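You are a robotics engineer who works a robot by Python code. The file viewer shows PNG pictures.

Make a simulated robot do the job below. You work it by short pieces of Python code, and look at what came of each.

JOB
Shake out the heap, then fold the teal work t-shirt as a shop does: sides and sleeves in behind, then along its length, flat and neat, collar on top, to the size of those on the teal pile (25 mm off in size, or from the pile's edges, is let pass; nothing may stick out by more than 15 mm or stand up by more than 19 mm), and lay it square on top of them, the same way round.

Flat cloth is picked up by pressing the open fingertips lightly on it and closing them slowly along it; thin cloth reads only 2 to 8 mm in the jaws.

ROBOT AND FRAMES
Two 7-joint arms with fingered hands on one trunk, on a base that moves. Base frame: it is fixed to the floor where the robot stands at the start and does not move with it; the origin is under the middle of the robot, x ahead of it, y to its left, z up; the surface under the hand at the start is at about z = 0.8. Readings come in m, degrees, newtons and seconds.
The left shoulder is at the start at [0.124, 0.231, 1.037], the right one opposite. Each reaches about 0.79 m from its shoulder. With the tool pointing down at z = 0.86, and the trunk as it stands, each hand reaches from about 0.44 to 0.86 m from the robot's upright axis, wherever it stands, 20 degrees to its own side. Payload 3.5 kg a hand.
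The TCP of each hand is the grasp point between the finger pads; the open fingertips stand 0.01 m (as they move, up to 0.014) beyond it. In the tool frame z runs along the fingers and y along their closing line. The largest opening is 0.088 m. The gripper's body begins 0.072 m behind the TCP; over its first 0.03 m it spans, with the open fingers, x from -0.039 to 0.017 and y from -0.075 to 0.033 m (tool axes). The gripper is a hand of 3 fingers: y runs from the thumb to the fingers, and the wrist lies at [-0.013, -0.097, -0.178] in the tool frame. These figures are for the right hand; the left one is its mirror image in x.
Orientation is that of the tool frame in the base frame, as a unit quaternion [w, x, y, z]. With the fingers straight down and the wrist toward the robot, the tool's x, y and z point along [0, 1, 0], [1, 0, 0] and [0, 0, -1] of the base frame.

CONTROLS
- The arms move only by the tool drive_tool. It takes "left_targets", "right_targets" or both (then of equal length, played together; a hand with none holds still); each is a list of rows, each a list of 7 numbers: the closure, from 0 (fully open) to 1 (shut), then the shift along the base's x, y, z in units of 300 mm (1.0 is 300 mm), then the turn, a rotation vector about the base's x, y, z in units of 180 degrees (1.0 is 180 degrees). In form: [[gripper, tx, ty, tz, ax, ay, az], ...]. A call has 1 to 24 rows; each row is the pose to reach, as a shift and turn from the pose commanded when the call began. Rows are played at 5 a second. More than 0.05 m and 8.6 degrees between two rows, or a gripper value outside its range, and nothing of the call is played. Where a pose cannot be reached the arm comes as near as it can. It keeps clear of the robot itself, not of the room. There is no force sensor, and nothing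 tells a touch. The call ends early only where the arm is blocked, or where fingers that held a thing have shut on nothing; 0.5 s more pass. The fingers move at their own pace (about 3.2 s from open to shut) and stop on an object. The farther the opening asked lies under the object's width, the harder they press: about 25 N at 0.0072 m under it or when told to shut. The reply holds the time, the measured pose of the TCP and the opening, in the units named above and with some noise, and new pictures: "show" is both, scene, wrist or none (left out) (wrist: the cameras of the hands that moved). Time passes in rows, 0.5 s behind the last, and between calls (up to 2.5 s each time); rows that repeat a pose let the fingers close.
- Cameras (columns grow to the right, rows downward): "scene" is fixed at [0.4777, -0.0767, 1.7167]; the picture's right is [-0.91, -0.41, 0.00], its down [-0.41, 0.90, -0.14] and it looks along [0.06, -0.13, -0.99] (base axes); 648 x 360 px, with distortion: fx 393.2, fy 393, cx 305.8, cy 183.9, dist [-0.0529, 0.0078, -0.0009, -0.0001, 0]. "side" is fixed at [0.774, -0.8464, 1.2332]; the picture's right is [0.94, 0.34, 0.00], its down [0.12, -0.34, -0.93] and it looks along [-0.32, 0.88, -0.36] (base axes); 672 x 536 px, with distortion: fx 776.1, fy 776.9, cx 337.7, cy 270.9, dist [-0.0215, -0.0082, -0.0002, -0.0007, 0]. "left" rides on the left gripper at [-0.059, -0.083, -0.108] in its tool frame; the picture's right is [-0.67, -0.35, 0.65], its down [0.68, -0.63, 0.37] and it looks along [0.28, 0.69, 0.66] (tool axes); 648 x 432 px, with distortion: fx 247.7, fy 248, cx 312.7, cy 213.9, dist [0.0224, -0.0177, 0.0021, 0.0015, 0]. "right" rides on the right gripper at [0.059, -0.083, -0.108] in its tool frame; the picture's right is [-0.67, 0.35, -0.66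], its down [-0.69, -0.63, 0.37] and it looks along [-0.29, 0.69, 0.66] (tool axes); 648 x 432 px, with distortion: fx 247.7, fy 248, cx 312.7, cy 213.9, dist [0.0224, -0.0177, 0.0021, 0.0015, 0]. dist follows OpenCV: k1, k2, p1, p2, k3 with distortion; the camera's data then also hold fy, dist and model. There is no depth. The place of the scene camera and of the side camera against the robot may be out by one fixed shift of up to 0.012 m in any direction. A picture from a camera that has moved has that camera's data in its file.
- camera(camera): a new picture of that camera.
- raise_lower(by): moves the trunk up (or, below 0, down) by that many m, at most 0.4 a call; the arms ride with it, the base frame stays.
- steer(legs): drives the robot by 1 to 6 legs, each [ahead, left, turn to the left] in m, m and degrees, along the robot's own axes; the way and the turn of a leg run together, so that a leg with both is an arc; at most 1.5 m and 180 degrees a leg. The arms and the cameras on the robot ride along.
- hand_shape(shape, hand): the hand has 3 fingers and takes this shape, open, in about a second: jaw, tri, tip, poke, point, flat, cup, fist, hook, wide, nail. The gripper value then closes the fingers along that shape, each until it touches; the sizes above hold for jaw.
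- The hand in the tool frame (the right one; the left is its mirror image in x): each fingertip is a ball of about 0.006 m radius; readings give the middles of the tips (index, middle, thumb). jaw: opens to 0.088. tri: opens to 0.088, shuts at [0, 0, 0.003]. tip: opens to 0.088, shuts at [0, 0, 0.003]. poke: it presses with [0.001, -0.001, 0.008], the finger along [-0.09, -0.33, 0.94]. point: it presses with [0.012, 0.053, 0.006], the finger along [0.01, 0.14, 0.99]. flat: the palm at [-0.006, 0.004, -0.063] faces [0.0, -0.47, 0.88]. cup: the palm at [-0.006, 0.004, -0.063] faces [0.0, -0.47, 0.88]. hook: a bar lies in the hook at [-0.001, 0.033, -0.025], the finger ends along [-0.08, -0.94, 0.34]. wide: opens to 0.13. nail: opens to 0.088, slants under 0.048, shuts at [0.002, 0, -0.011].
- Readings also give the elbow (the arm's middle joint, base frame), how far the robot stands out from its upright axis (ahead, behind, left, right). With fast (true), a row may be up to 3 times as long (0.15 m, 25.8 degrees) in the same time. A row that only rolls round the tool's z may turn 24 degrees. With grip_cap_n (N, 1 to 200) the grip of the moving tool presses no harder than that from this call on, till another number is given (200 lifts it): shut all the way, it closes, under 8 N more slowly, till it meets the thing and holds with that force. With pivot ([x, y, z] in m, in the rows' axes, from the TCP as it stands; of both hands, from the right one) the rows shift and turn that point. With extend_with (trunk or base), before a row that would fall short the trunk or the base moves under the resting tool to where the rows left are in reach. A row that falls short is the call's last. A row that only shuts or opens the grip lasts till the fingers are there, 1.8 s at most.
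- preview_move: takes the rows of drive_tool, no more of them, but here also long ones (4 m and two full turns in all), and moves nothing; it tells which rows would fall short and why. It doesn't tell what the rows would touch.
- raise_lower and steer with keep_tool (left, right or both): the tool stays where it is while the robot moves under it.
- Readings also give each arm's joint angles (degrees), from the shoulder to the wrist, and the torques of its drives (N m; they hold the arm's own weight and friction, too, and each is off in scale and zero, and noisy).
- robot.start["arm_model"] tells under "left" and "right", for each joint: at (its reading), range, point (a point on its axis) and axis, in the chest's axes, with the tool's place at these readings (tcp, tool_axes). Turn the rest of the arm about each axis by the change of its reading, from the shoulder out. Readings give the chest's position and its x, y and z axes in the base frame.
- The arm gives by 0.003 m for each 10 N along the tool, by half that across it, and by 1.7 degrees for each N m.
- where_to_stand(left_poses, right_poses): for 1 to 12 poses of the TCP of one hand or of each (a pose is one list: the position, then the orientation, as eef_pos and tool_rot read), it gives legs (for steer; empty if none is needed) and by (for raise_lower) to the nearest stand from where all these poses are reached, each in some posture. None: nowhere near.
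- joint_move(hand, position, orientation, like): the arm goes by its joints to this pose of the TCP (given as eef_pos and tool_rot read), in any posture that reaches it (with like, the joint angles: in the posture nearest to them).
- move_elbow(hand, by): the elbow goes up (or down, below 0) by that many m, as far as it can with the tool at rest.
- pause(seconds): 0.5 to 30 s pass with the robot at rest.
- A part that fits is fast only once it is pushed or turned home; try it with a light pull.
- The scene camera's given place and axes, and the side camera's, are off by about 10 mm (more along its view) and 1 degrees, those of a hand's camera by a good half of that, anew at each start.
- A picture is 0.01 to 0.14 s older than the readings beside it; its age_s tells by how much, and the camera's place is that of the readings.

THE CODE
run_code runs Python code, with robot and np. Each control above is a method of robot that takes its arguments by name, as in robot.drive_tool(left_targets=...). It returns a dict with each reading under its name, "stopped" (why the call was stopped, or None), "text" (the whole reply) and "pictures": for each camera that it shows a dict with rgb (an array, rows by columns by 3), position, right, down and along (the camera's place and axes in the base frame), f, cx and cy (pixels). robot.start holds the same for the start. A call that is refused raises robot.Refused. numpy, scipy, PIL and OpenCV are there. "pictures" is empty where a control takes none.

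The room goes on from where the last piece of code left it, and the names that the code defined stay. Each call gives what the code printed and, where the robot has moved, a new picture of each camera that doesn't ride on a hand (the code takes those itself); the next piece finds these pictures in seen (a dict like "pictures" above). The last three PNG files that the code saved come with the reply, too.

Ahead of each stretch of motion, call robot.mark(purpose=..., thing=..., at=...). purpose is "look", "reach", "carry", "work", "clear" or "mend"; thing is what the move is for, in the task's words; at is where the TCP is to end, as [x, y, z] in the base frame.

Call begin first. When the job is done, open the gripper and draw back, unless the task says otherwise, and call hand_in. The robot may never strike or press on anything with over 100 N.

Request:
begin()

```text
The code runs in /workdir/runs/start0.
time: 0.0
left_eef_pos: [0.5085, 0.0818, 1.0973]
left_tool_rot: [-0.002, 0.706, 0.708, -0.001]
left_opening: 0.0878
left_shape: jaw
left_fingertips: [[-0.0047, 0.0493, 0.0016], [0.009, 0.0502, 0.003], [-0.0006, -0.0499, 0.0007]]
left_joint angles: [132.5, 61.2, -67.6, 106.9, 129.6, -119.1, 115.8]
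left_joint torques: [10.88, 1.36, 3.49, -0.24, -0.25, 0.01, 0.1]
left_elbow: [0.347, 0.363, 1.193]
right_eef_pos: [0.3673, -0.3454, 1.0913]
right_tool_rot: [-0.001, 0.707, 0.707, 0.0]
right_opening: 0.0876
right_shape: jaw
right_fingertips: [[0.0051, 0.0496, 0.0022], [-0.0092, 0.0502, 0.0028], [-0.0001, -0.0497, 0.0013]]
right_joint angles: [107.4, 127.2, -43.4, 128.7, 147.1, -103.6, 70.1]
right_joint torques: [1.1, 0.42, 4.85, -4.56, -0.12, 0.2, 0.03]
right_elbow: [0.068, -0.511, 1.133]
trunk travel left (down, up): [-0.111, 0.343]
robot x, y, heading: [-0.0026, -0.0038, 0.1]
stands out: [0.57, 0.24, 0.42, 0.59]
chest position: [0.0654, -0.0009, 1.0224]
chest axes: [[0.9515, 0.0003, -0.3075], [0.0, 1.0, 0.0009], [0.3075, -0.0009, 0.9515]]
at 0 s; pictures: scene, side
```

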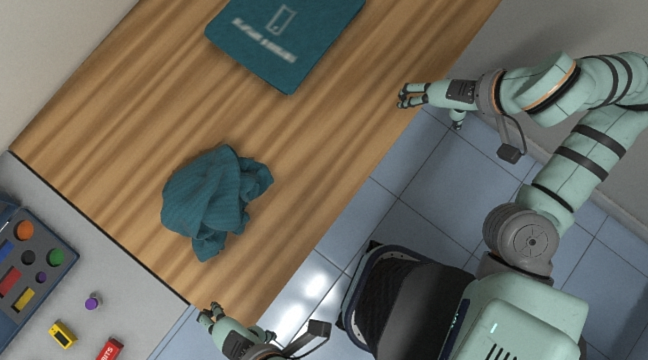

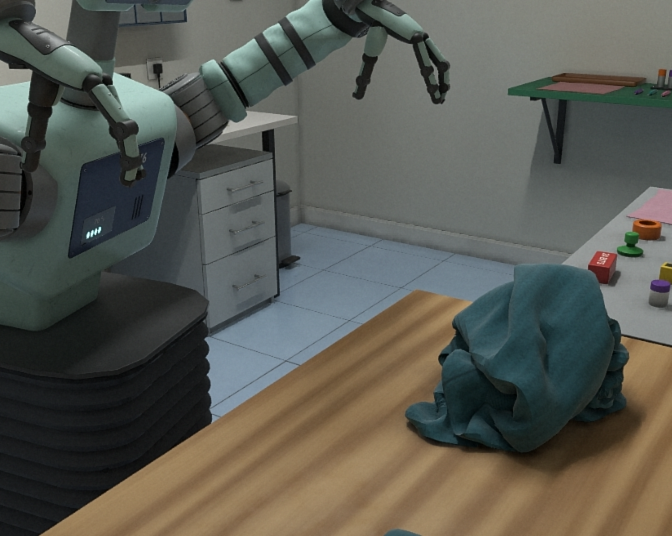

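```python
import cv2, json
from PIL import Image
print(robot.start.keys())
print({k:(v if k not in('pictures','text') else None) for k,v in robot.start.items()})
P={}
for c in ['scene','side','left','right']:
    r=robot.camera(camera=c)
    p=r['pictures'][c]
    P[c]=p
    print(c,{k:v for k,v in p.items() if k!='rgb'})
def save(name,rgb,s=1):
    im=Image.fromarray(np.asarray(rgb).astype(np.uint8))
    if s!=1: im=im.resize((int(im.width*s),int(im.height*s)),Image.LANCZOS)
    im.save(name)
save('scene.png',P['scene']['rgb'],2.4)
save('left.png',P['left']['rgb'],2)
save('right.png',P['right']['rgb'],2)
```

```text
dict_keys(['stopped', 'text', 'time', 'left_eef_pos', 'left_tool_rot', 'left_opening', 'left_shape', 'left_fingertips', 'left_joint angles', 'left_joint torques', 'left_elbow', 'right_eef_pos', 'right_tool_rot', 'right_opening', 'right_shape', 'right_fingertips', 'right_joint angles', 'right_joint torques', 'right_elbow', 'trunk travel left (down, up)', 'robot x, y, heading', 'stands out', 'chest position', 'chest axes', 'pictures', 'arm_model'])
{'stopped': None, 'text': None, 'time': 0.0, 'left_eef_pos': [0.5085, 0.0818, 1.0973], 'left_tool_rot': [-0.002, 0.706, 0.708, -0.001], 'left_opening': 0.0878, 'left_shape': 'jaw', 'left_fingertips': [[-0.0047, 0.0493, 0.0016], [0.009, 0.0502, 0.003], [-0.0006, -0.0499, 0.0007]], 'left_joint angles': [132.5, 61.2, -67.6, 106.9, 129.6, -119.1, 115.8], 'left_joint torques': [10.88, 1.36, 3.49, -0.24, -0.25, 0.01, 0.1], 'left_elbow': [0.347, 0.363, 1.193], 'right_eef_pos': [0.3673, -0.3454, 1.0913], 'right_tool_rot': [-0.001, 0.707, 0.707, 0.0], 'right_opening': 0.0876, 'right_shape': 'jaw', 'right_fingertips': [[0.0051, 0.0496, 0.0022], [-0.0092, 0.0502, 0.0028], [-0.0001, -0.0497, 0.0013]], 'right_joint angles': [107.4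, 127.2, -43.4, 128.7, 147.1, -103.6, 70.1], 'right_joint torques': [1.1, 0.42, 4.85, -4.56, -0.12, 0.2, 0.03], 'right_elbow': [0.068, -0.511, 1.133], 'trunk travel left (down, up)': [-0.111, 0.343], 'robot x, y, heading': [-0.0026, -0.0038, 0.1], 'stands out': [0.57, 0.24, 0.42, 0.59], 'chest position': [0.0654, -0.0009, 1.0224], 'chest axes': [[0.9515, 0.0003, -0.3075], [0.0, 1.0, 0.0009], [0.3075, -0.0009, 0.9515]], 'pictures': None, 'arm_model': {'left': {'at': [132.51, 61.21, -67.64, 106.91, 129.59, -119.07, 115.82], 'range': [[-66.0, 170.0], [-23.0, 147.0], [-147.0, 147.0], [2.0, 144.0], [-164.0, 164.0], [-164.0, 164.0], [-172.0, 172.0]], 'point': [[0.0362, 0.1739, 0.0002], [0.0508, 0.2315, 0.0321], [0.0985, 0.2785, 0.0927], [0.216, 0.3639, 0.2482], [0.2371, 0.2832, 0.2957], [0.2472, 0.0964, 0.3485], [0.2922, 0.0964, 0.3169]], 'axis': [[0.0008, -0.9556, -0.2947], [-0.6782, -0.217, 0.7021], [-0.5279, -0.5208, -0.671], [0.8217, -0.1134, -0.5585], [-0.0519, 0.9611, -0.2715], [-0.8581, 0.3751, -0.3506], [-0.8181, -0.0005, 0.5751]], 'slides': [False, False, False, False, False, False, False], 'tcp': [0.3941, 0.0838, 0.209], 'tool_axes': [[-0.0017, 1.0, -0.0016], [0.9516, 0.0021, 0.3072], [0.3072, -0.001, -0.9516]]}, 'right': {'at': [107.45, 127.17, -43.4, 128.68, 147.09, -103.64, 70.1], 'range': [[-66.0, 170.0], [-23.0, 147.0], [-147.0, 147.0], [2.0, 144.0], [-164.0, 164.0], [-164.0, 164.0], [-172.0, 172.0]], 'point': [[0.0361, -0.1721, 0.0005], [0.055, -0.2318, 0.0254], [0.0255, -0.3156, 0.0416], [-0.032, -0.5101, 0.1059], [0.0147, -0.4745, 0.1819], [0.1143, -0.356, 0.2993], [0.1594, -0.356, 0.2678]], 'axis': [[-0.0013, -0.9551, 0.2963], [0.3029, -0.2828, -0.9101], [-0.3269, -0.9279, 0.1795], [-0.8585, 0.371, 0.354], [0.5127, 0.6098, 0.6044], [0.8766, -0.2942, 0.3808],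 [0.8194, -0.0004, -0.5732]], 'slides': [False, False, False, False, False, False, False], 'tcp': [0.2615, -0.3434, 0.1602], 'tool_axes': [[-0.0001, 1.0, -0.001], [0.9509, 0.0004, 0.3094], [0.3094, -0.0009, -0.9509]]}}}
scene {'position': array([ 0.4777, -0.0767,  1.7167]), 'right': array([-0.9098, -0.415 ,  0.    ]), 'down': array([-0.4107,  0.9004, -0.1435]), 'along': array([ 0.0596, -0.1306, -0.9896]), 'f': 393.2, 'cx': 305.8, 'cy': 183.9, 'fy': 393.0, 'dist': array([-0.0529,  0.0078, -0.0009, -0.0001,  0.    ]), 'model': 'radial', 'age_s': 0.093}
side {'position': array([ 0.774 , -0.8464,  1.2332]), 'right': array([0.9399, 0.3414, 0.    ]), 'down': array([ 0.1223, -0.3368, -0.9336]), 'along': array([-0.3187,  0.8775, -0.3584]), 'f': 776.1, 'cx': 337.7, 'cy': 270.9, 'fy': 776.9, 'dist': array([-0.0215, -0.0082, -0.0002, -0.0007,  0.    ]), 'model': 'radial', 'age_s': 0.091}
left {'position': array([0.4253, 0.0227, 1.2054]), 'right': array([-0.3497, -0.6704, -0.6545]), 'down': array([-0.632 ,  0.6844, -0.3634]), 'along': array([ 0.6916,  0.2866, -0.6631]), 'f': 247.7, 'cx': 312.7, 'cy': 213.9, 'fy': 248.0, 'dist': array([ 0.0224, -0.0177,  0.0021,  0.0015,  0.    ]), 'model': 'radial', 'age_s': 0.103}
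right {'position': array([ 0.2843, -0.2862,  1.1996]), 'right': array([ 0.3496, -0.67  ,  0.6549]), 'down': array([-0.6299, -0.6856, -0.3651]), 'along': array([ 0.6936, -0.2849, -0.6616]), 'f': 247.7, 'cx': 312.7, 'cy': 213.9, 'fy': 248.0, 'dist': array([ 0.0224, -0.0177,  0.0021,  0.0015,  0.    ]), 'model': 'radial', 'age_s': 0.085}
at 0 s; pictures: scene.png, left.png, right.png
```

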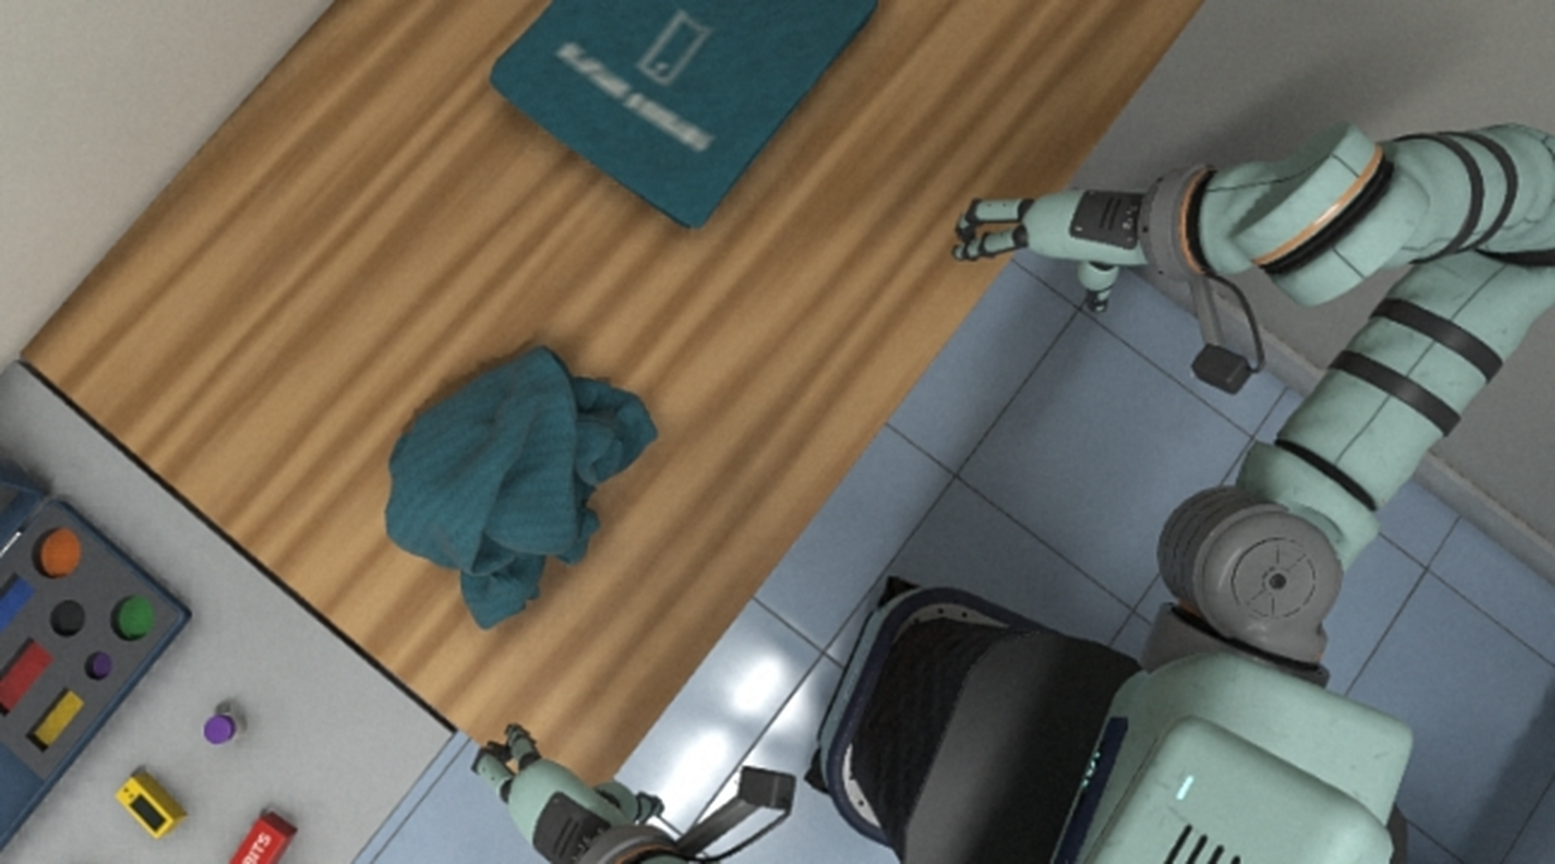

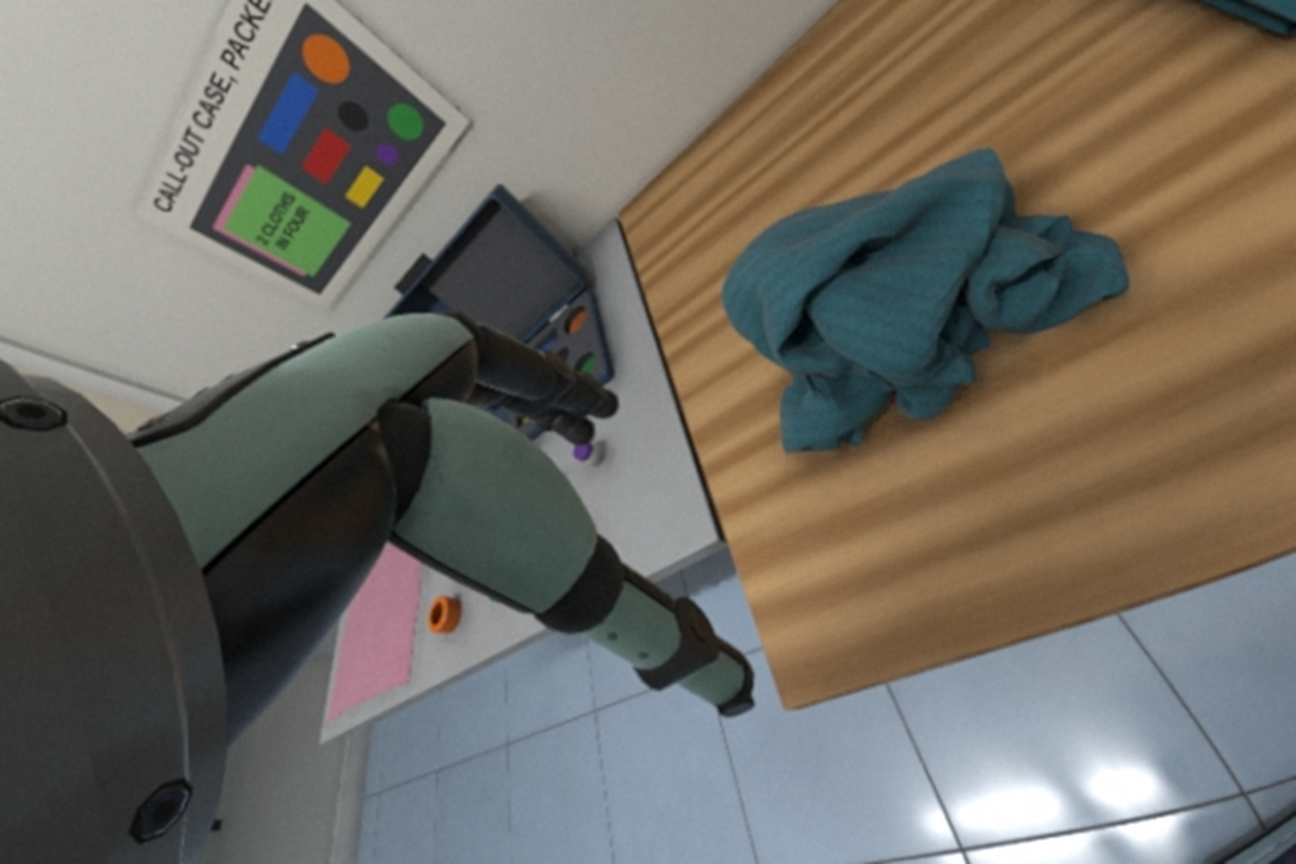

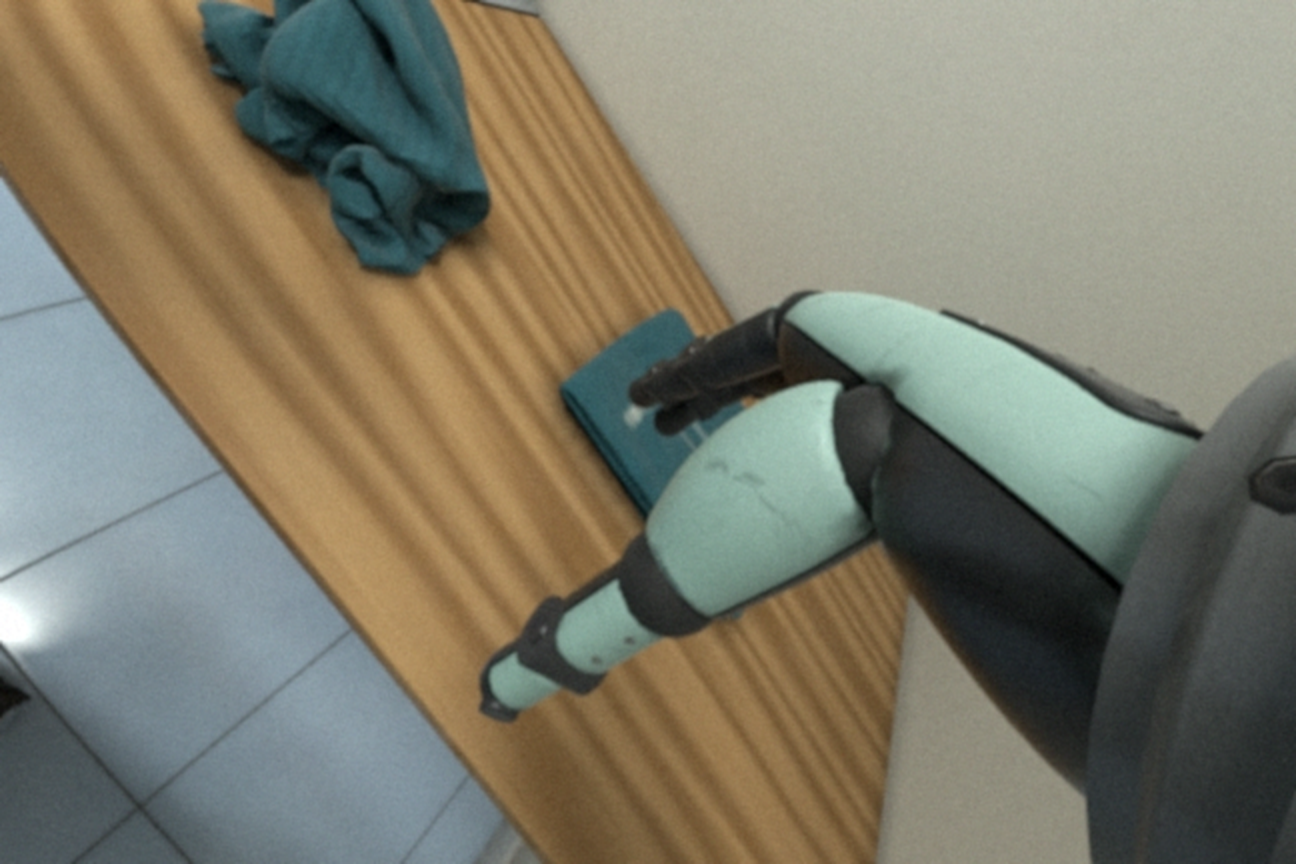

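```python
from scipy.spatial.transform import Rotation as Rot
def KD(p):
    K=np.array([[p['f'],0,p['cx']],[0,p.get('fy',p['f']),p['cy']],[0,0,1.]])
    return K,np.array(p.get('dist',np.zeros(5)),float)
def RM(p): return np.array([p['right'],p['down'],p['along']],float)
def ray(p,uv):
    K,D=KD(p)
    n=cv2.undistortPointsIter(np.array(uv,float).reshape(-1,1,2),K,D,None,None,(cv2.TERM_CRITERIA_COUNT|cv2.TERM_CRITERIA_EPS,50,1e-9)).reshape(-1,2)
    d=np.c_[n,np.ones(len(n))]@RM(p)
    return d/np.linalg.norm(d,axis=1,keepdims=True)
def onz(p,uv,z=0.8):
    d=ray(p,uv); o=np.array(p['position'])
    return o+d*((z-o[2])/d[:,2])[:,None]
def proj(p,X):
    X=np.array(X,float).reshape(-1,3)
    c=(X-np.array(p['position']))@RM(p).T
    K,D=KD(p)
    x=c[:,0]/c[:,2];y=c[:,1]/c[:,2];r2=x*x+y*y
    k=1+D[0]*r2+D[1]*r2*r2
    xd=x*k+2*D[2]*x*y+D[3]*(r2+2*x*x); yd=y*k+D[2]*(r2+2*y*y)+2*D[3]*x*y
    uv=np.c_[K[0,0]*xd+K[0,2],K[1,1]*yd+K[1,2]]
    uv[(c[:,2]<=0.01)|(r2>3.2)]=-1e4
    return uv
def tri(obs):
    A=np.zeros((3,3));b=np.zeros(3)
    for p,uv in obs:
        d=ray(p,uv)[0];M=np.eye(3)-np.outer(d,d);A+=M;b+=M@np.array(p['position'])
    X=np.linalg.solve(A,b)
    return X,[np.round(proj(p,X)[0]-np.array(uv),1).tolist() for p,uv in obs]
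np.set_printoptions(precision=4,suppress=True,linewidth=150)
S=P['scene'];Sd=P['side'];L=P['left'];R=P['right']
print('far left table corner',tri([(S,(22/2.4,360/2.4)),(L,(619/2,219/2))]))
print('near left corner',tri([(Sd,(417,290)),(L,(788/2,710/2))]))
print('pile near corner',tri([(S,(695/2.4,226/2.4)),(R,(561/2,387/2)),(L,(1287/2,33/2))]))
print('pile far corner',tri([(S,(491/2.4,76/2.4)),(R,(673/2,309/2))]))
print('heap',tri([(S,(486/2.4,628/2.4)),(L,(785/2,451/2)),(R,(201/2,4/2))]))
print(onz(S,np.array([(22,360),(335,0),(455,730),(610,780),(1203,0),(695,226),(491,76),(878,5)])/2.4))
print(onz(L,np.array([(619,219),(788,710),(1295,549),(840,0)])/2))
print(onz(R,np.array([(0,170),(548,863),(540,15),(735,318),(908,600),(880,863)])/2))
print(onz(Sd,np.array([(417,290),(42,535),(671,345)])))
```

```text
far left table corner (array([1.2511, 0.0304, 0.7751]), [[0.3, -0.4], [-0.3, 0.3]])
near left corner (array([0.5154, 0.1998, 0.7897]), [[-3.0, 1.0], [-2.8, -2.2]])
pile near corner (array([ 0.6545, -0.368 ,  0.8165]), [[-0.5, 3.8], [1.3, 3.1], [-2.8, -4.4]])
pile far corner (array([ 0.9055, -0.4225,  0.8402]), [[-0.7, 2.4], [1.8, 1.0]])
heap (array([0.6604, 0.0656, 0.8334]), [[1.7, 3.3], [-1.7, -2.1], [3.6, 3.0]])
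[[ 1.231   0.0287  0.8   ]
 [ 1.1223 -0.4559  0.8   ]
 [ 0.6587  0.1642  0.8   ]
 [ 0.5053  0.1437  0.8   ]
 [ 0.2718 -0.8459  0.8   ]
 [ 0.6609 -0.3828  0.8   ]
 [ 0.9265 -0.4449  0.8   ]
 [ 0.5882 -0.6888  0.8   ]]
[[ 1.2028  0.0288  0.8   ]
 [ 0.5088  0.1932  0.8   ]
 [ 0.4392 -0.0919  0.8   ]
 [ 1.1221 -0.357   0.8   ]]
[[ 0.4591  0.0051  0.8   ]
 [ 0.3186 -0.5729  0.8   ]
 [ 1.265   0.0537  0.8   ]
 [ 1.1178 -0.5437  0.8   ]
 [ 0.9307 -1.1465  0.8   ]
 [ 0.4854 -1.0407  0.8   ]]
[[ 0.5245  0.1806  0.8   ]
 [ 0.3669 -0.4427  0.8   ]
 [ 0.8696  0.1135  0.8   ]]
at 0 s; pictures: none, as the robot has not moved
```

```python
import time,datetime
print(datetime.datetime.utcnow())
def shot(c,n=4):
    ims=[]
    for i in range(n):
        p=robot.camera(camera=c)['pictures'][c]; ims.append(p['rgb'].astype(float))
    p=dict(p); p['rgb']=np.mean(ims,0); return p
def crop(p,box,s,gain=1.0,gam=1.0):
    x0,y0,x1,y1=box
    a=np.clip(255*(np.clip(p['rgb'][y0:y1,x0:x1]*gain,0,255)/255)**gam,0,255).astype(np.uint8)
    return np.array(Image.fromarray(a).resize((int((x1-x0)*s),int((y1-y0)*s)),Image.BICUBIC))
t=time.time()
S=shot('scene',6);Sd=shot('side',6);L=shot('left',6);R=shot('right',6)
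print(time.time()-t)
P0=dict(scene=S,side=Sd,left=L,right=R)
save('a.png',np.hstack([crop(S,(150,130,290,270),5,1.8),crop(R,(90,0,260,140),5,1.8)]))
save('b.png',crop(Sd,(390,250,650,470),4.5,2.0))
save('c.png',crop(L,(350,60,580,240),5,1.8))
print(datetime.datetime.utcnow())
```

```text
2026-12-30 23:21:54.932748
8.735695362091064
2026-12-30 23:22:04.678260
at 0 s; pictures: a.png, b.png, c.png
```

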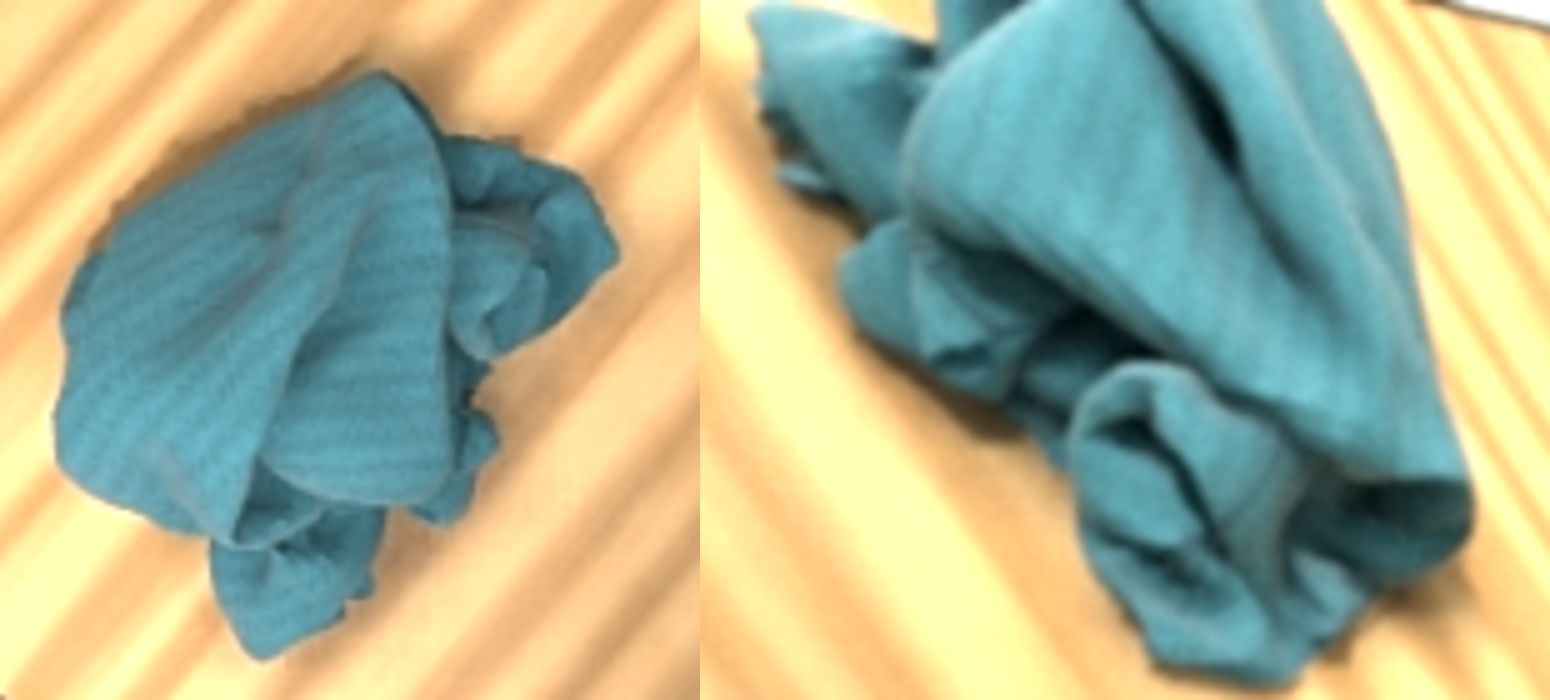

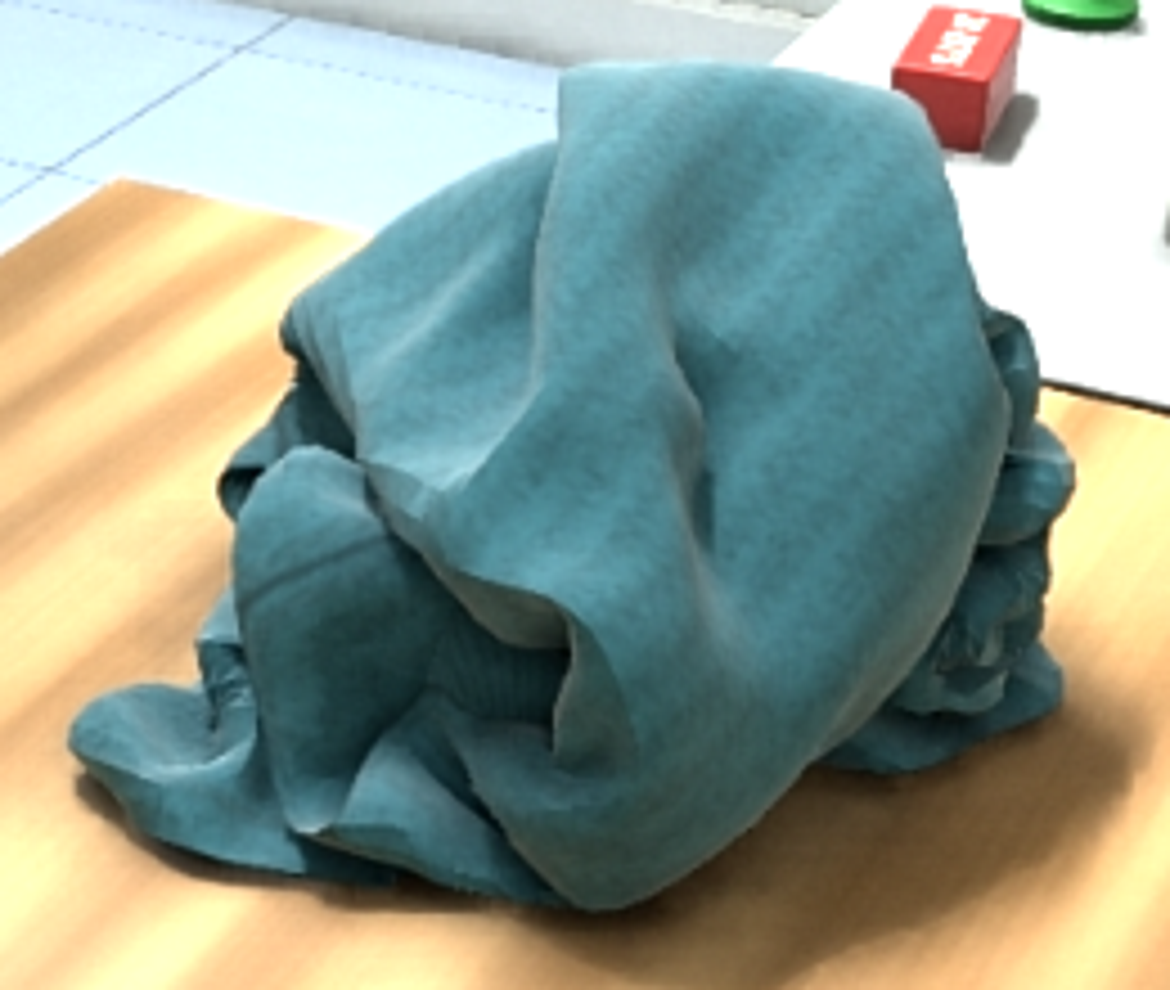

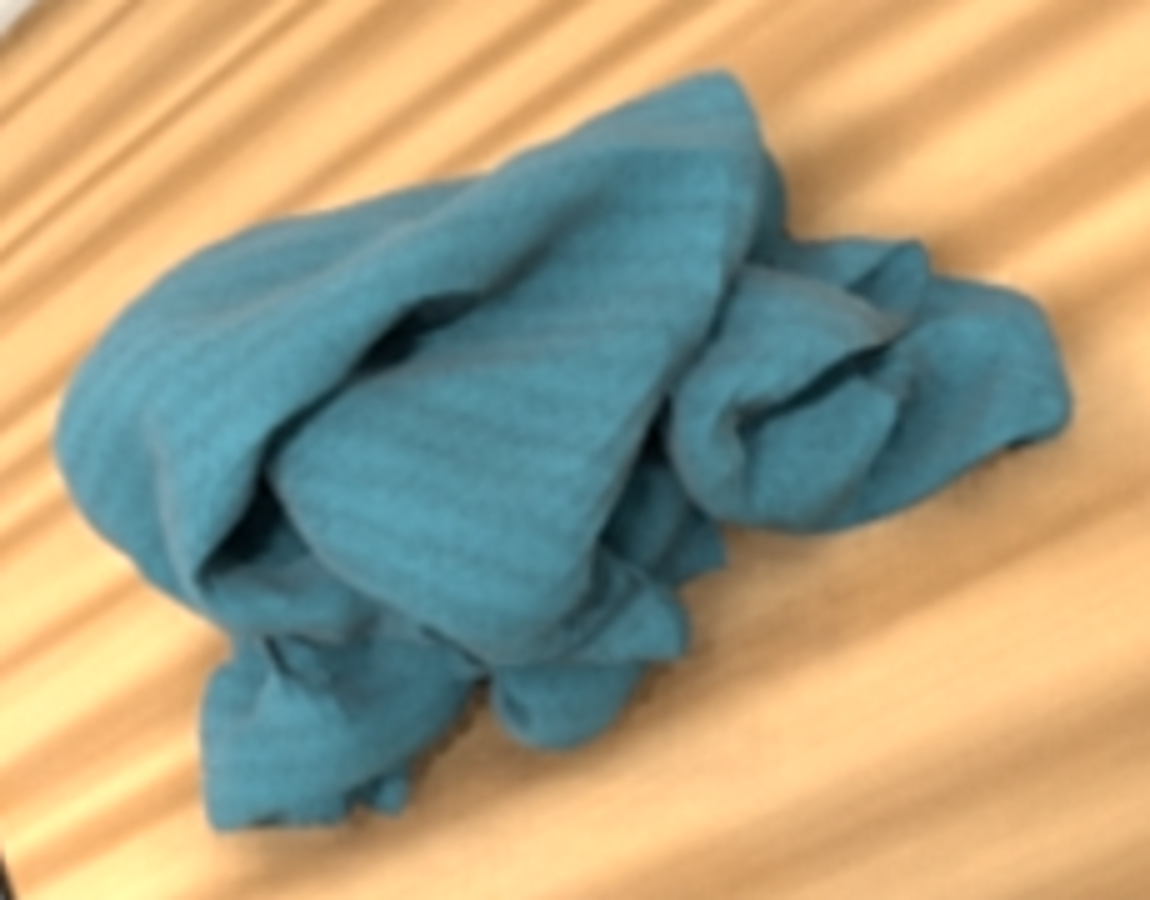

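```python
def q2R(q): return Rot.from_quat([q[1],q[2],q[3],q[0]]).as_matrix()
def R2q(M):
    q=Rot.from_matrix(M).as_quat(); return [float(q[3]),float(q[0]),float(q[1]),float(q[2])]
def tips(st,h):
    return np.array(st[h+'_eef_pos'])+np.array(st[h+'_fingertips'])@q2R(st[h+'_tool_rot']).T
st0=robot.start
def tile(p,c,half=20,s=8,gain=1.5,marks=[]):
    x0=int(round(c[0]))-half;y0=int(round(c[1]))-half
    H,W=p['rgb'].shape[:2]
    pad=np.pad(p['rgb'],((100,100),(100,100),(0,0)))
    a=np.clip(pad[y0+100:y0+100+2*half,x0+100:x0+100+2*half]*gain,0,255).astype(np.uint8)
    a=cv2.resize(a,None,fx=s,fy=s,interpolation=cv2.INTER_CUBIC)
    for m in marks:
        cv2.drawMarker(a,(int((m[0]-x0+.5)*s),int((m[1]-y0+.5)*s)),(255,0,0),cv2.MARKER_CROSS,10,1)
    for k in range(0,2*half):
        if (x0+k)%10==0:
            cv2.line(a,(int((k+.5)*s),0),(int((k+.5)*s),8),(255,255,0),1);cv2.putText(a,str(x0+k),(int((k+.5)*s)-12,20),0,0.4,(255,255,0),1)
        if (y0+k)%10==0:
            cv2.line(a,(0,int((k+.5)*s)),(8,int((k+.5)*s)),(255,255,0),1);cv2.putText(a,str(y0+k),(10,int((k+.5)*s)+4),0,0.4,(255,255,0),1)
    return a
TL=tips(st0,'left');TR=tips(st0,'right')
T=[]
for p,X in [(S,TL),(S,TR),(Sd,TL),(Sd,TR),(L,TL),(R,TR)]:
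    uv=proj(p,X);print(uv.round(1).tolist())
    T.append(np.vstack([tile(p,uv[:2].mean(0),16,8,1.8,uv),tile(p,uv[2],16,8,1.8,uv)]))
save('a.png',np.hstack(T))
print('platform',tri([(S,(1000/2.4,640/2.4)),(Sd,(100,372))]))
for z in (0.2,0.3,0.7): print(z,onz(S,np.array([(890,578),(808,780),(985,640),(900,850)])/2.4,z))
```

```text
[[216.9, 310.5], [212.7, 318.3], [274.1, 341.0]]
[[404.7, 110.5], [407.4, 103.0], [461.0, 131.7]]
[[431.2, 96.4], [434.5, 96.0], [353.9, 90.7]]
[[130.6, 169.7], [120.7, 174.7], [24.1, 160.3]]
[[297.6, 205.0], [286.6, 217.7], [358.2, 344.6]]
[[326.7, 205.6], [338.9, 218.7], [267.7, 346.6]]
platform (array([ 0.2045, -0.1338,  0.7642]), [[2.9, -0.3], [5.7, 0.9]])
0.2 [[ 0.2511 -0.1796  0.2   ]
 [ 0.2432  0.1599  0.2   ]
 [ 0.0745 -0.1522  0.2   ]
 [ 0.0702  0.1979  0.2   ]]
0.3 [[ 0.266  -0.1729  0.3   ]
 [ 0.2586  0.1443  0.3   ]
 [ 0.1011 -0.1472  0.3   ]
 [ 0.0971  0.1798  0.3   ]]
0.7 [[ 0.3258 -0.1457  0.7   ]
 [ 0.3205  0.0819  0.7   ]
 [ 0.2074 -0.1273  0.7   ]
 [ 0.2046  0.1074  0.7   ]]
at 0 s; pictures: a.png
```

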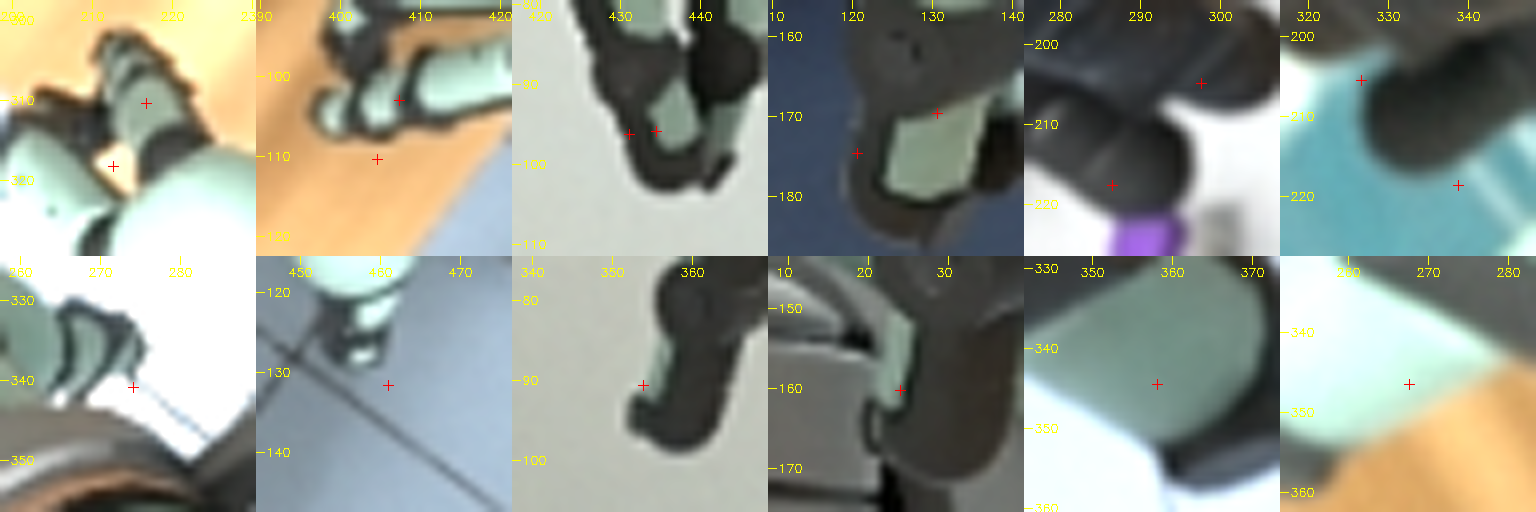

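```python
from scipy.optimize import least_squares
from scipy.ndimage import map_coordinates, gaussian_filter
def edgepts(p,a,b,n=14,w=5,chan='rb'):
    im=p['rgb'].astype(float)
    g=(im[...,0]-im[...,2]) if chan=='rb' else im.mean(2)
    g=gaussian_filter(g,0.6)
    a=np.array(a,float);b=np.array(b,float);d=(b-a)/np.linalg.norm(b-a);nn=np.array([-d[1],d[0]])
    out=[]
    for t in np.linspace(0,1,n):
        c=a+(b-a)*t;s=np.arange(-w,w+.01,.25)
        pr=np.mean([map_coordinates(g,[(c[1]+k*d[1]+s*nn[1]),(c[0]+k*d[0]+s*nn[0])],order=1,mode='nearest') for k in(-2,-1,0,1,2)],0)
        gr=np.abs(np.gradient(pr));i=gr.argmax();lo,hi=max(i-4,0),min(i+5,len(s))
        out.append(c+nn*(s[lo:hi]*gr[lo:hi]**2).sum()/(gr[lo:hi]**2).sum())
    return np.array(out)
EDG=[]  # (picture key, edge name, points)
PICS={'S0':S,'D0':Sd,'L0':L,'R0':R}
EDG+=[('S0','near',edgepts(S,(262,314),(415,114))),('S0','near',edgepts(S,(452,70),(496,6),5)),
      ('S0','far',edgepts(S,(16,143),(132,7))),('S0','left',edgepts(S,(16,156),(184,298))),
      ('D0','near',edgepts(Sd,(52,528),(408,296))),('D0','left',edgepts(Sd,(424,291.5),(465,299),4)),('D0','left',edgepts(Sd,(630,338),(666,344),4)),
      ('L0','near',edgepts(L,(402,353),(640,277))),('L0','far',edgepts(L,(316,104),(414,6))),('L0','left',edgepts(L,(314,118),(360,266))),('L0','left',edgepts(L,(364,276),(375,310),4)),
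      ('R0','near',edgepts(R,(5,92),(268,424))),('R0','far',edgepts(R,(274,13),(362,152))),('R0','right',edgepts(R,(453,306),(441,425),8))]
ims=[]
for k in PICS:
    a=np.clip(PICS[k]['rgb'],0,255).astype(np.uint8).copy()
    for kk,n,e in EDG:
        if kk==k:
            for q in e: cv2.circle(a,(int(round(q[0])),int(round(q[1]))),1,(255,0,0),-1)
            X=onz(PICS[k],e,0.79); c=X.mean(0); d=np.linalg.svd(X[:,:2]-c[:2])[2][0]
            print(k,n,c,np.degrees(np.arctan(d[1]/d[0])).round(2),np.std((X[:,:2]-c[:2])@[-d[1],d[0]]).round(4))
    ims.append(np.pad(a,((0,536-a.shape[0]),(0,672-a.shape[1]),(0,0))))
save('a.png',np.vstack([np.hstack(ims[:2]),np.hstack(ims[2:])]))
```

```text
S0 near [ 0.4314 -0.1694  0.79  ] 76.64 0.0001
S0 near [ 0.3005 -0.7227  0.79  ] 76.7 0.0001
S0 far [ 1.1898 -0.2119  0.79  ] 76.48 0.0003
S0 left [0.9398 0.0973 0.79  ] -13.19 0.0002
D0 near [ 0.4211 -0.1694  0.79  ] 75.92 0.0002
D0 left [0.5617 0.1987 0.79  ] -12.28 0.0002
D0 left [0.8438 0.1363 0.79  ] -13.05 0.0003
L0 near [0.4707 0.034  0.79  ] 76.24 0.0001
L0 far [ 1.1876 -0.1856  0.79  ] 76.16 0.0008
L0 left [0.8761 0.1139 0.79  ] -13.6 0.0002
L0 left [0.6096 0.1773 0.79  ] -13.0 0.0002
R0 near [ 0.3927 -0.27    0.79  ] 76.2 0.0002
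R0 far [ 1.2099 -0.2321  0.79  ] 75.58 0.0018
R0 right [ 0.6831 -1.0958  0.79  ] -14.42 0.0007
at 0 s; pictures: a.png
```

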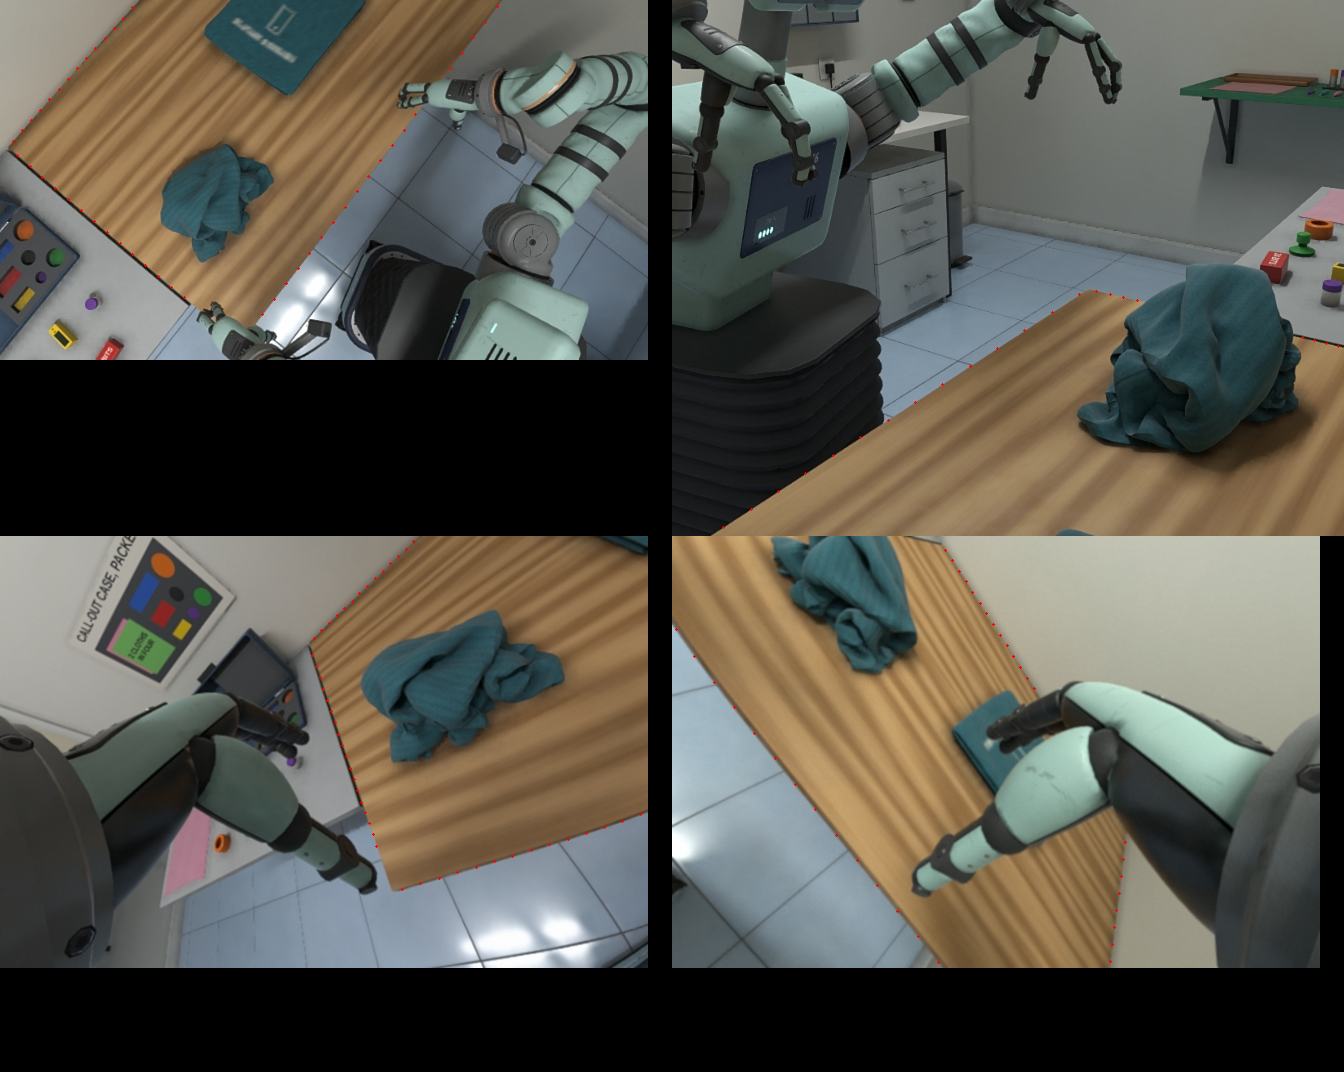

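```python
row1=[tile(S,(92,303),16,8,1.3),tile(Sd,(656,290),16,8,1.3),tile(L,(291,226),16,8,1.3),tile(S,(289,92),16,8,1.5),tile(R,(283,195),16,8,1.5),tile(L,(634,14),16,8,1.5)]
row2=[tile(S,(207,32),16,8,1.5),tile(R,(336,158),16,8,1.5),tile(S,(363,8),16,8,1.5),tile(Sd,(400,525),16,8,1.5),tile(S,(400,198),16,8,1.5),tile(S,(346,273),16,8,1.5)]
row3=[tile(S,(450,128),16,8,1.5),tile(R,(70,403),16,8,1.5),tile(L,(622,397),16,8,1.5),tile(L,(479,425),16,8,1.5),tile(L,(366,350),16,8,1.5),tile(R,(252,348),16,8,1.5)]
save('a.png',np.vstack([np.hstack(r) for r in(row1,row2,row3)]))
print(onz(S,[(400,198),(346,273),(450,128)],0),onz(R,[(70,403)],0),onz(L,[(622,397),(479,425)],0))
```

```text
[[ 0.1776 -0.4182  0.    ]
 [ 0.264  -0.0234  0.    ]
 [ 0.0917 -0.8083  0.    ]] [[ 0.1826 -0.3966  0.    ]] [[ 0.2654 -0.0157  0.    ]
 [ 0.3626  0.3812  0.    ]]
at 0 s; pictures: a.png
```

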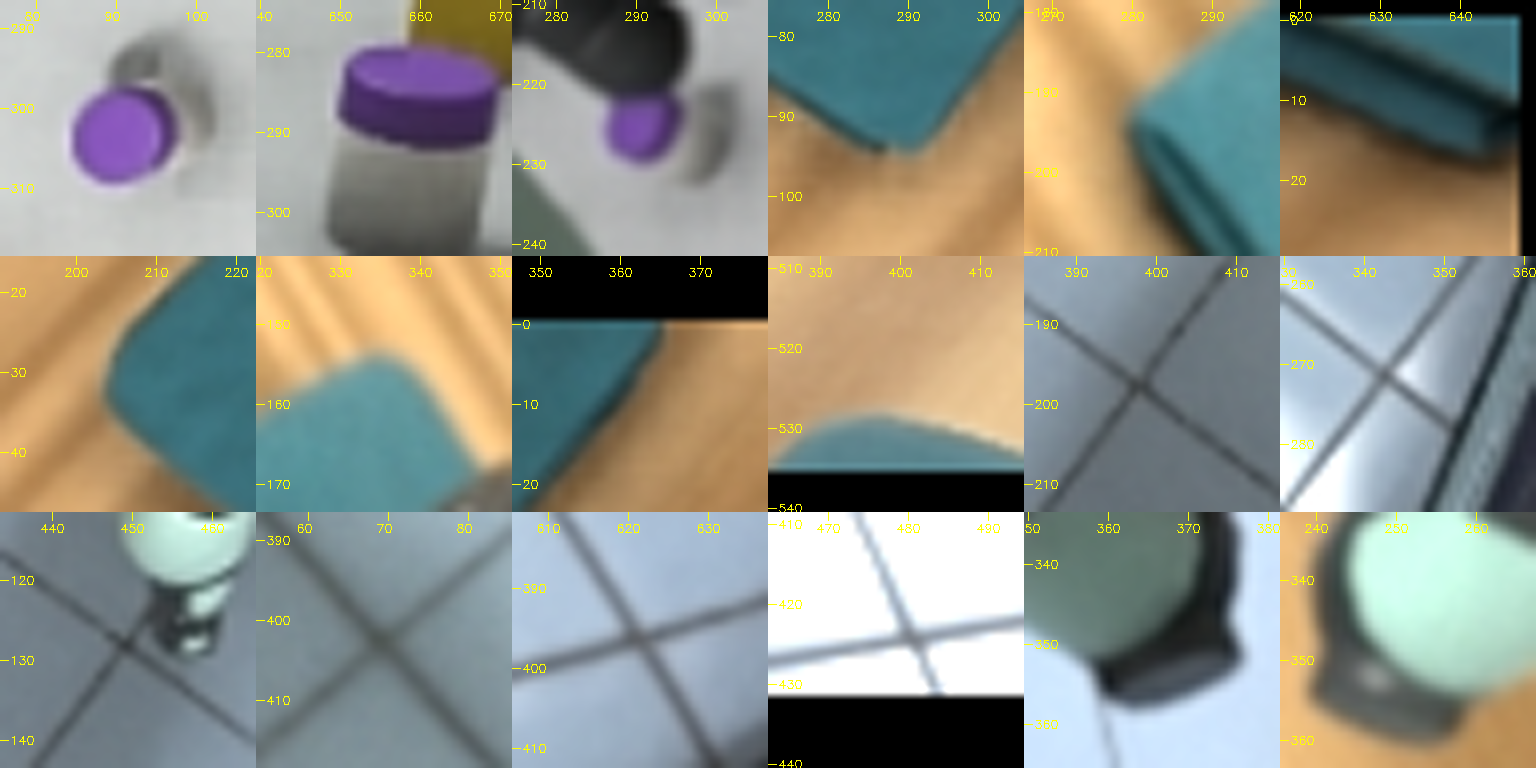

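```python
CAMOF={'S':'scene','D':'side','L':'left','R':'right'}
CAL={c:np.zeros(6) for c in CAMOF.values()}
def fix(p,c,cal=None):
    d=(CAL if cal is None else cal)[c]
    M=RM(p); q=dict(p)
    q['position']=np.array(p['position'])+d[:3]@M
    M2=Rot.from_rotvec(d[3:]).as_matrix().T@M
    q['right'],q['down'],q['along']=M2
    return q
PTS={'cap':[('S0',(89.7,303.5)),('D0',(660.3,282.3)),('L0',(290.3,225.3))]}
FLO=[('S0',(398,197.8),(0,-1)),('R0',(69.3,402.8),(0,-1)),('S0',(342.8,271.3),(0,0)),('L0',(621.5,396.5),(0,0)),('S0',(449.3,128.3),(0,-2)),('L0',(480.6,424.2),(0,1))]
KNOWN=[('D0',(435.8,98.5),TL[1],1.5),('D0',(358.2,94.8),TL[2],1.5),('D0',(128.5,180.5),TR[:2].mean(0),3),('D0',(29.5,165),TR[2],2),
       ('S0',(457.7,126.3),TR[2],1.2),('S0',(272,336.5),TL[2],1.5),('L0',(301.7,201.3),TL[0],2),('L0',(289.8,215),TL[1],2),('R0',(333.7,210),TR[1],2),('R0',(322,196.5),TR[0],2.5)]
ZT_PRIOR=(0.8,0.02)
def BA(verbose=True):
    global TAB,CAL
    names=list(PTS)
    X0=[tri([(PICS[k],uv) for k,uv in PTS[n]])[0] for n in names]
    x0=np.r_[np.zeros(24),np.radians(-13.5),0.455,1.205,0.305,-0.9,0.79,0.264,-0.02,0.4,np.ravel(X0)]
    def res(x,rep=False):
        cal={c:x[6*i:6*i+6] for i,c in enumerate(CAMOF.values())}
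        th,un,uf,vl,vr,zt,fx,fy,pit=x[24:33];U=np.array([np.cos(th),np.sin(th),0]);V=np.array([-np.sin(th),np.cos(th),0])
        F={k:fix(PICS[k],CAMOF[k[0]],cal) for k in PICS}
        r=[[(zt-ZT_PRIOR[0])/ZT_PRIOR[1]]]
        for c in cal:
            s=(0.009,0.012) if c in('scene','side') else (0.004,0.007)
            r.append(cal[c][:3]/s[0]);r.append(cal[c][3:]/s[1])
        for k,n,e in EDG:
            o,d={'near':(U*un,V),'far':(U*uf,V),'left':(V*vl,U),'right':(V*vr,U)}[n];o=o+[0,0,zt]
            nn=np.cross(o-F[k]['position'],d);nn/=np.linalg.norm(nn)
            rr=ray(F[k],e)@nn*F[k]['f'];r.append(rr/(0.5*np.sqrt(len(e)/2)))
            if rep:print(k,n,rr.mean().round(2),end='; ')
        for i,n in enumerate(names):
            for k,uv in PTS[n]:
                rr=proj(F[k],x[33+3*i:36+3*i])[0]-uv;r.append(rr/0.6)
                if rep:print(n,k,rr.round(1),end='; ')
        for k,uv,(a,b) in FLO:
            rr=proj(F[k],np.array([fx,fy,0])+pit*(a*U+b*V))[0]-uv;r.append(rr/0.5)
            if rep:print('floor',k,rr.round(1),end='; ')
        for k,uv,X,s in KNOWN:
            rr=proj(F[k],X)[0]-uv;r.append(rr/s)
            if rep:print('known',k,rr.round(1),end='; ')
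        return np.concatenate(r)
    o=least_squares(res,x0,x_scale=0.01,loss='soft_l1',f_scale=2)
    x=o.x;res(x,verbose);sd=np.sqrt(np.diag(np.linalg.inv(o.jac.T@o.jac)))
    CAL={c:x[6*i:6*i+6] for i,c in enumerate(CAMOF.values())};TAB=x[24:33]
    print('\n',CAL,'\n',np.degrees(x[24]),x[25:33],sd[25:33]);print({n:x[33+3*i:36+3*i] for i,n in enumerate(names)})
BA()
TH=np.radians(round(np.degrees(TAB[0]),1));RT=Rot.from_euler('z',TH).as_matrix()
def W(p): return np.array(p,float)@RT.T   # table frame -> base frame
def Tb(p): return np.array(p,float)@RT
F={k:fix(PICS[k],CAMOF[k[0]]) for k in PICS}
def T3(*obs):
    X,e=tri([(F[k],uv) for k,uv in obs]);return Tb(X),e
print('left end tip',T3(('S0',(150+262/5,130+655/5)),('L0',(350+215/5,60+825/5)),('R0',(90+60/5,10/5))))
print('right end tip',T3(('S0',(150+617/5,130+262/5)),('L0',(350+1068/5,60+415/5)),('R0',(90+460/5,672/5)),('D0',(390+72/4.5,250+738/4.5))))
print('cuff top',T3(('S0',(150+470/5,130+335/5)),('L0',(350+700/5,60+450/5)),('R0',(90+430/5,372/5)),('D0',(390+305/4.5,250+450/4.5))))
print('top',T3(('S0',(150+238/5,130+540/5)),('L0',(350+198/5,60+582/5)),('D0',(390+563/4.5,250+72/4.5))))
print('pile',T3(('S0',(291,92.5)),('R0',(280.5,193))),T3(('S0',(204.5,31.5)),('R0',(335.5,154.5))))
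```

```text
S0 near 0.17; S0 near 0.24; S0 far -0.06; S0 left 0.08; D0 near -0.03; D0 left 0.09; D0 left -0.06; L0 near 0.08; L0 far 0.1; L0 left -0.33; L0 left 0.18; R0 near -0.32; R0 far 0.02; R0 right -0.01; cap S0 [0.2 0.1]; cap D0 [-0.   0.1]; cap L0 [-0.3 -0.2]; floor S0 [-0.2 -0. ]; floor R0 [-0.3  0.2]; floor S0 [-0.1  0. ]; floor L0 [-0.1 -0.3]; floor S0 [ 0.1 -0.2]; floor L0 [0.2 0.1]; known D0 [1.  0.1]; known D0 [-1.6 -0.5]; known D0 [ 0.9 -4. ]; known D0 [-0.1  0.8]; known S0 [-1.1 -0.9]; known S0 [-0.7 -1.4]; known L0 [-1.   0.9]; known L0 [-0.2 -0. ]; known R0 [0.  1.5]; known R0 [-1.3  0.9]; 
 {'scene': array([ 0.0046,  0.0065, -0.0011, -0.0038,  0.0025,  0.007 ]), 'side': array([ 0.0046,  0.0023, -0.0049,  0.0056, -0.0102,  0.008 ]), 'left': array([-0.0023,  0.0027, -0.0003,  0.0034,  0.0005,  0.0006]), 'right': array([ 0.006 ,  0.0034,  0.0098, -0.0107, -0.0076, -0.0025])} 
 -13.759339890151102 [ 0.4475  1.1896  0.3177 -0.889   0.7956  0.2683 -0.0134  0.4019] [0.0015 0.0043 0.0024 0.0086 0.002  0.0042 0.0038 0.0015]
{'cap': array([0.8501, 0.2558, 0.8284])}
left end tip (array([0.6295, 0.2229, 0.8209]), [[-0.9, -0.6], [0.5, -1.2], [-3.0, -0.8]])
right end tip (array([ 0.6183, -0.0198,  0.805 ]), [[-0.4, -2.0], [-0.3, 0.7], [-2.1, -2.2], [-2.0, 1.4]])
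cuff top (array([0.6401, 0.0526, 0.8551]), [[-1.0, -0.4], [-0.6, -2.7], [-2.9, -0.3], [-2.0, 1.1]])
top (array([0.6496, 0.1761, 0.9141]), [[-0.9, 0.3], [-1.2, -1.2], [-3.0, 1.7]])
pile (array([ 0.7108, -0.206 ,  0.83  ]), [[-0.2, 1.0], [1.1, 0.5]]) (array([ 0.9747, -0.2   ,  0.8294]), [[-0.3, 0.9], [0.7, 0.4]])
at 0 s; pictures: none, as the robot has not moved
```

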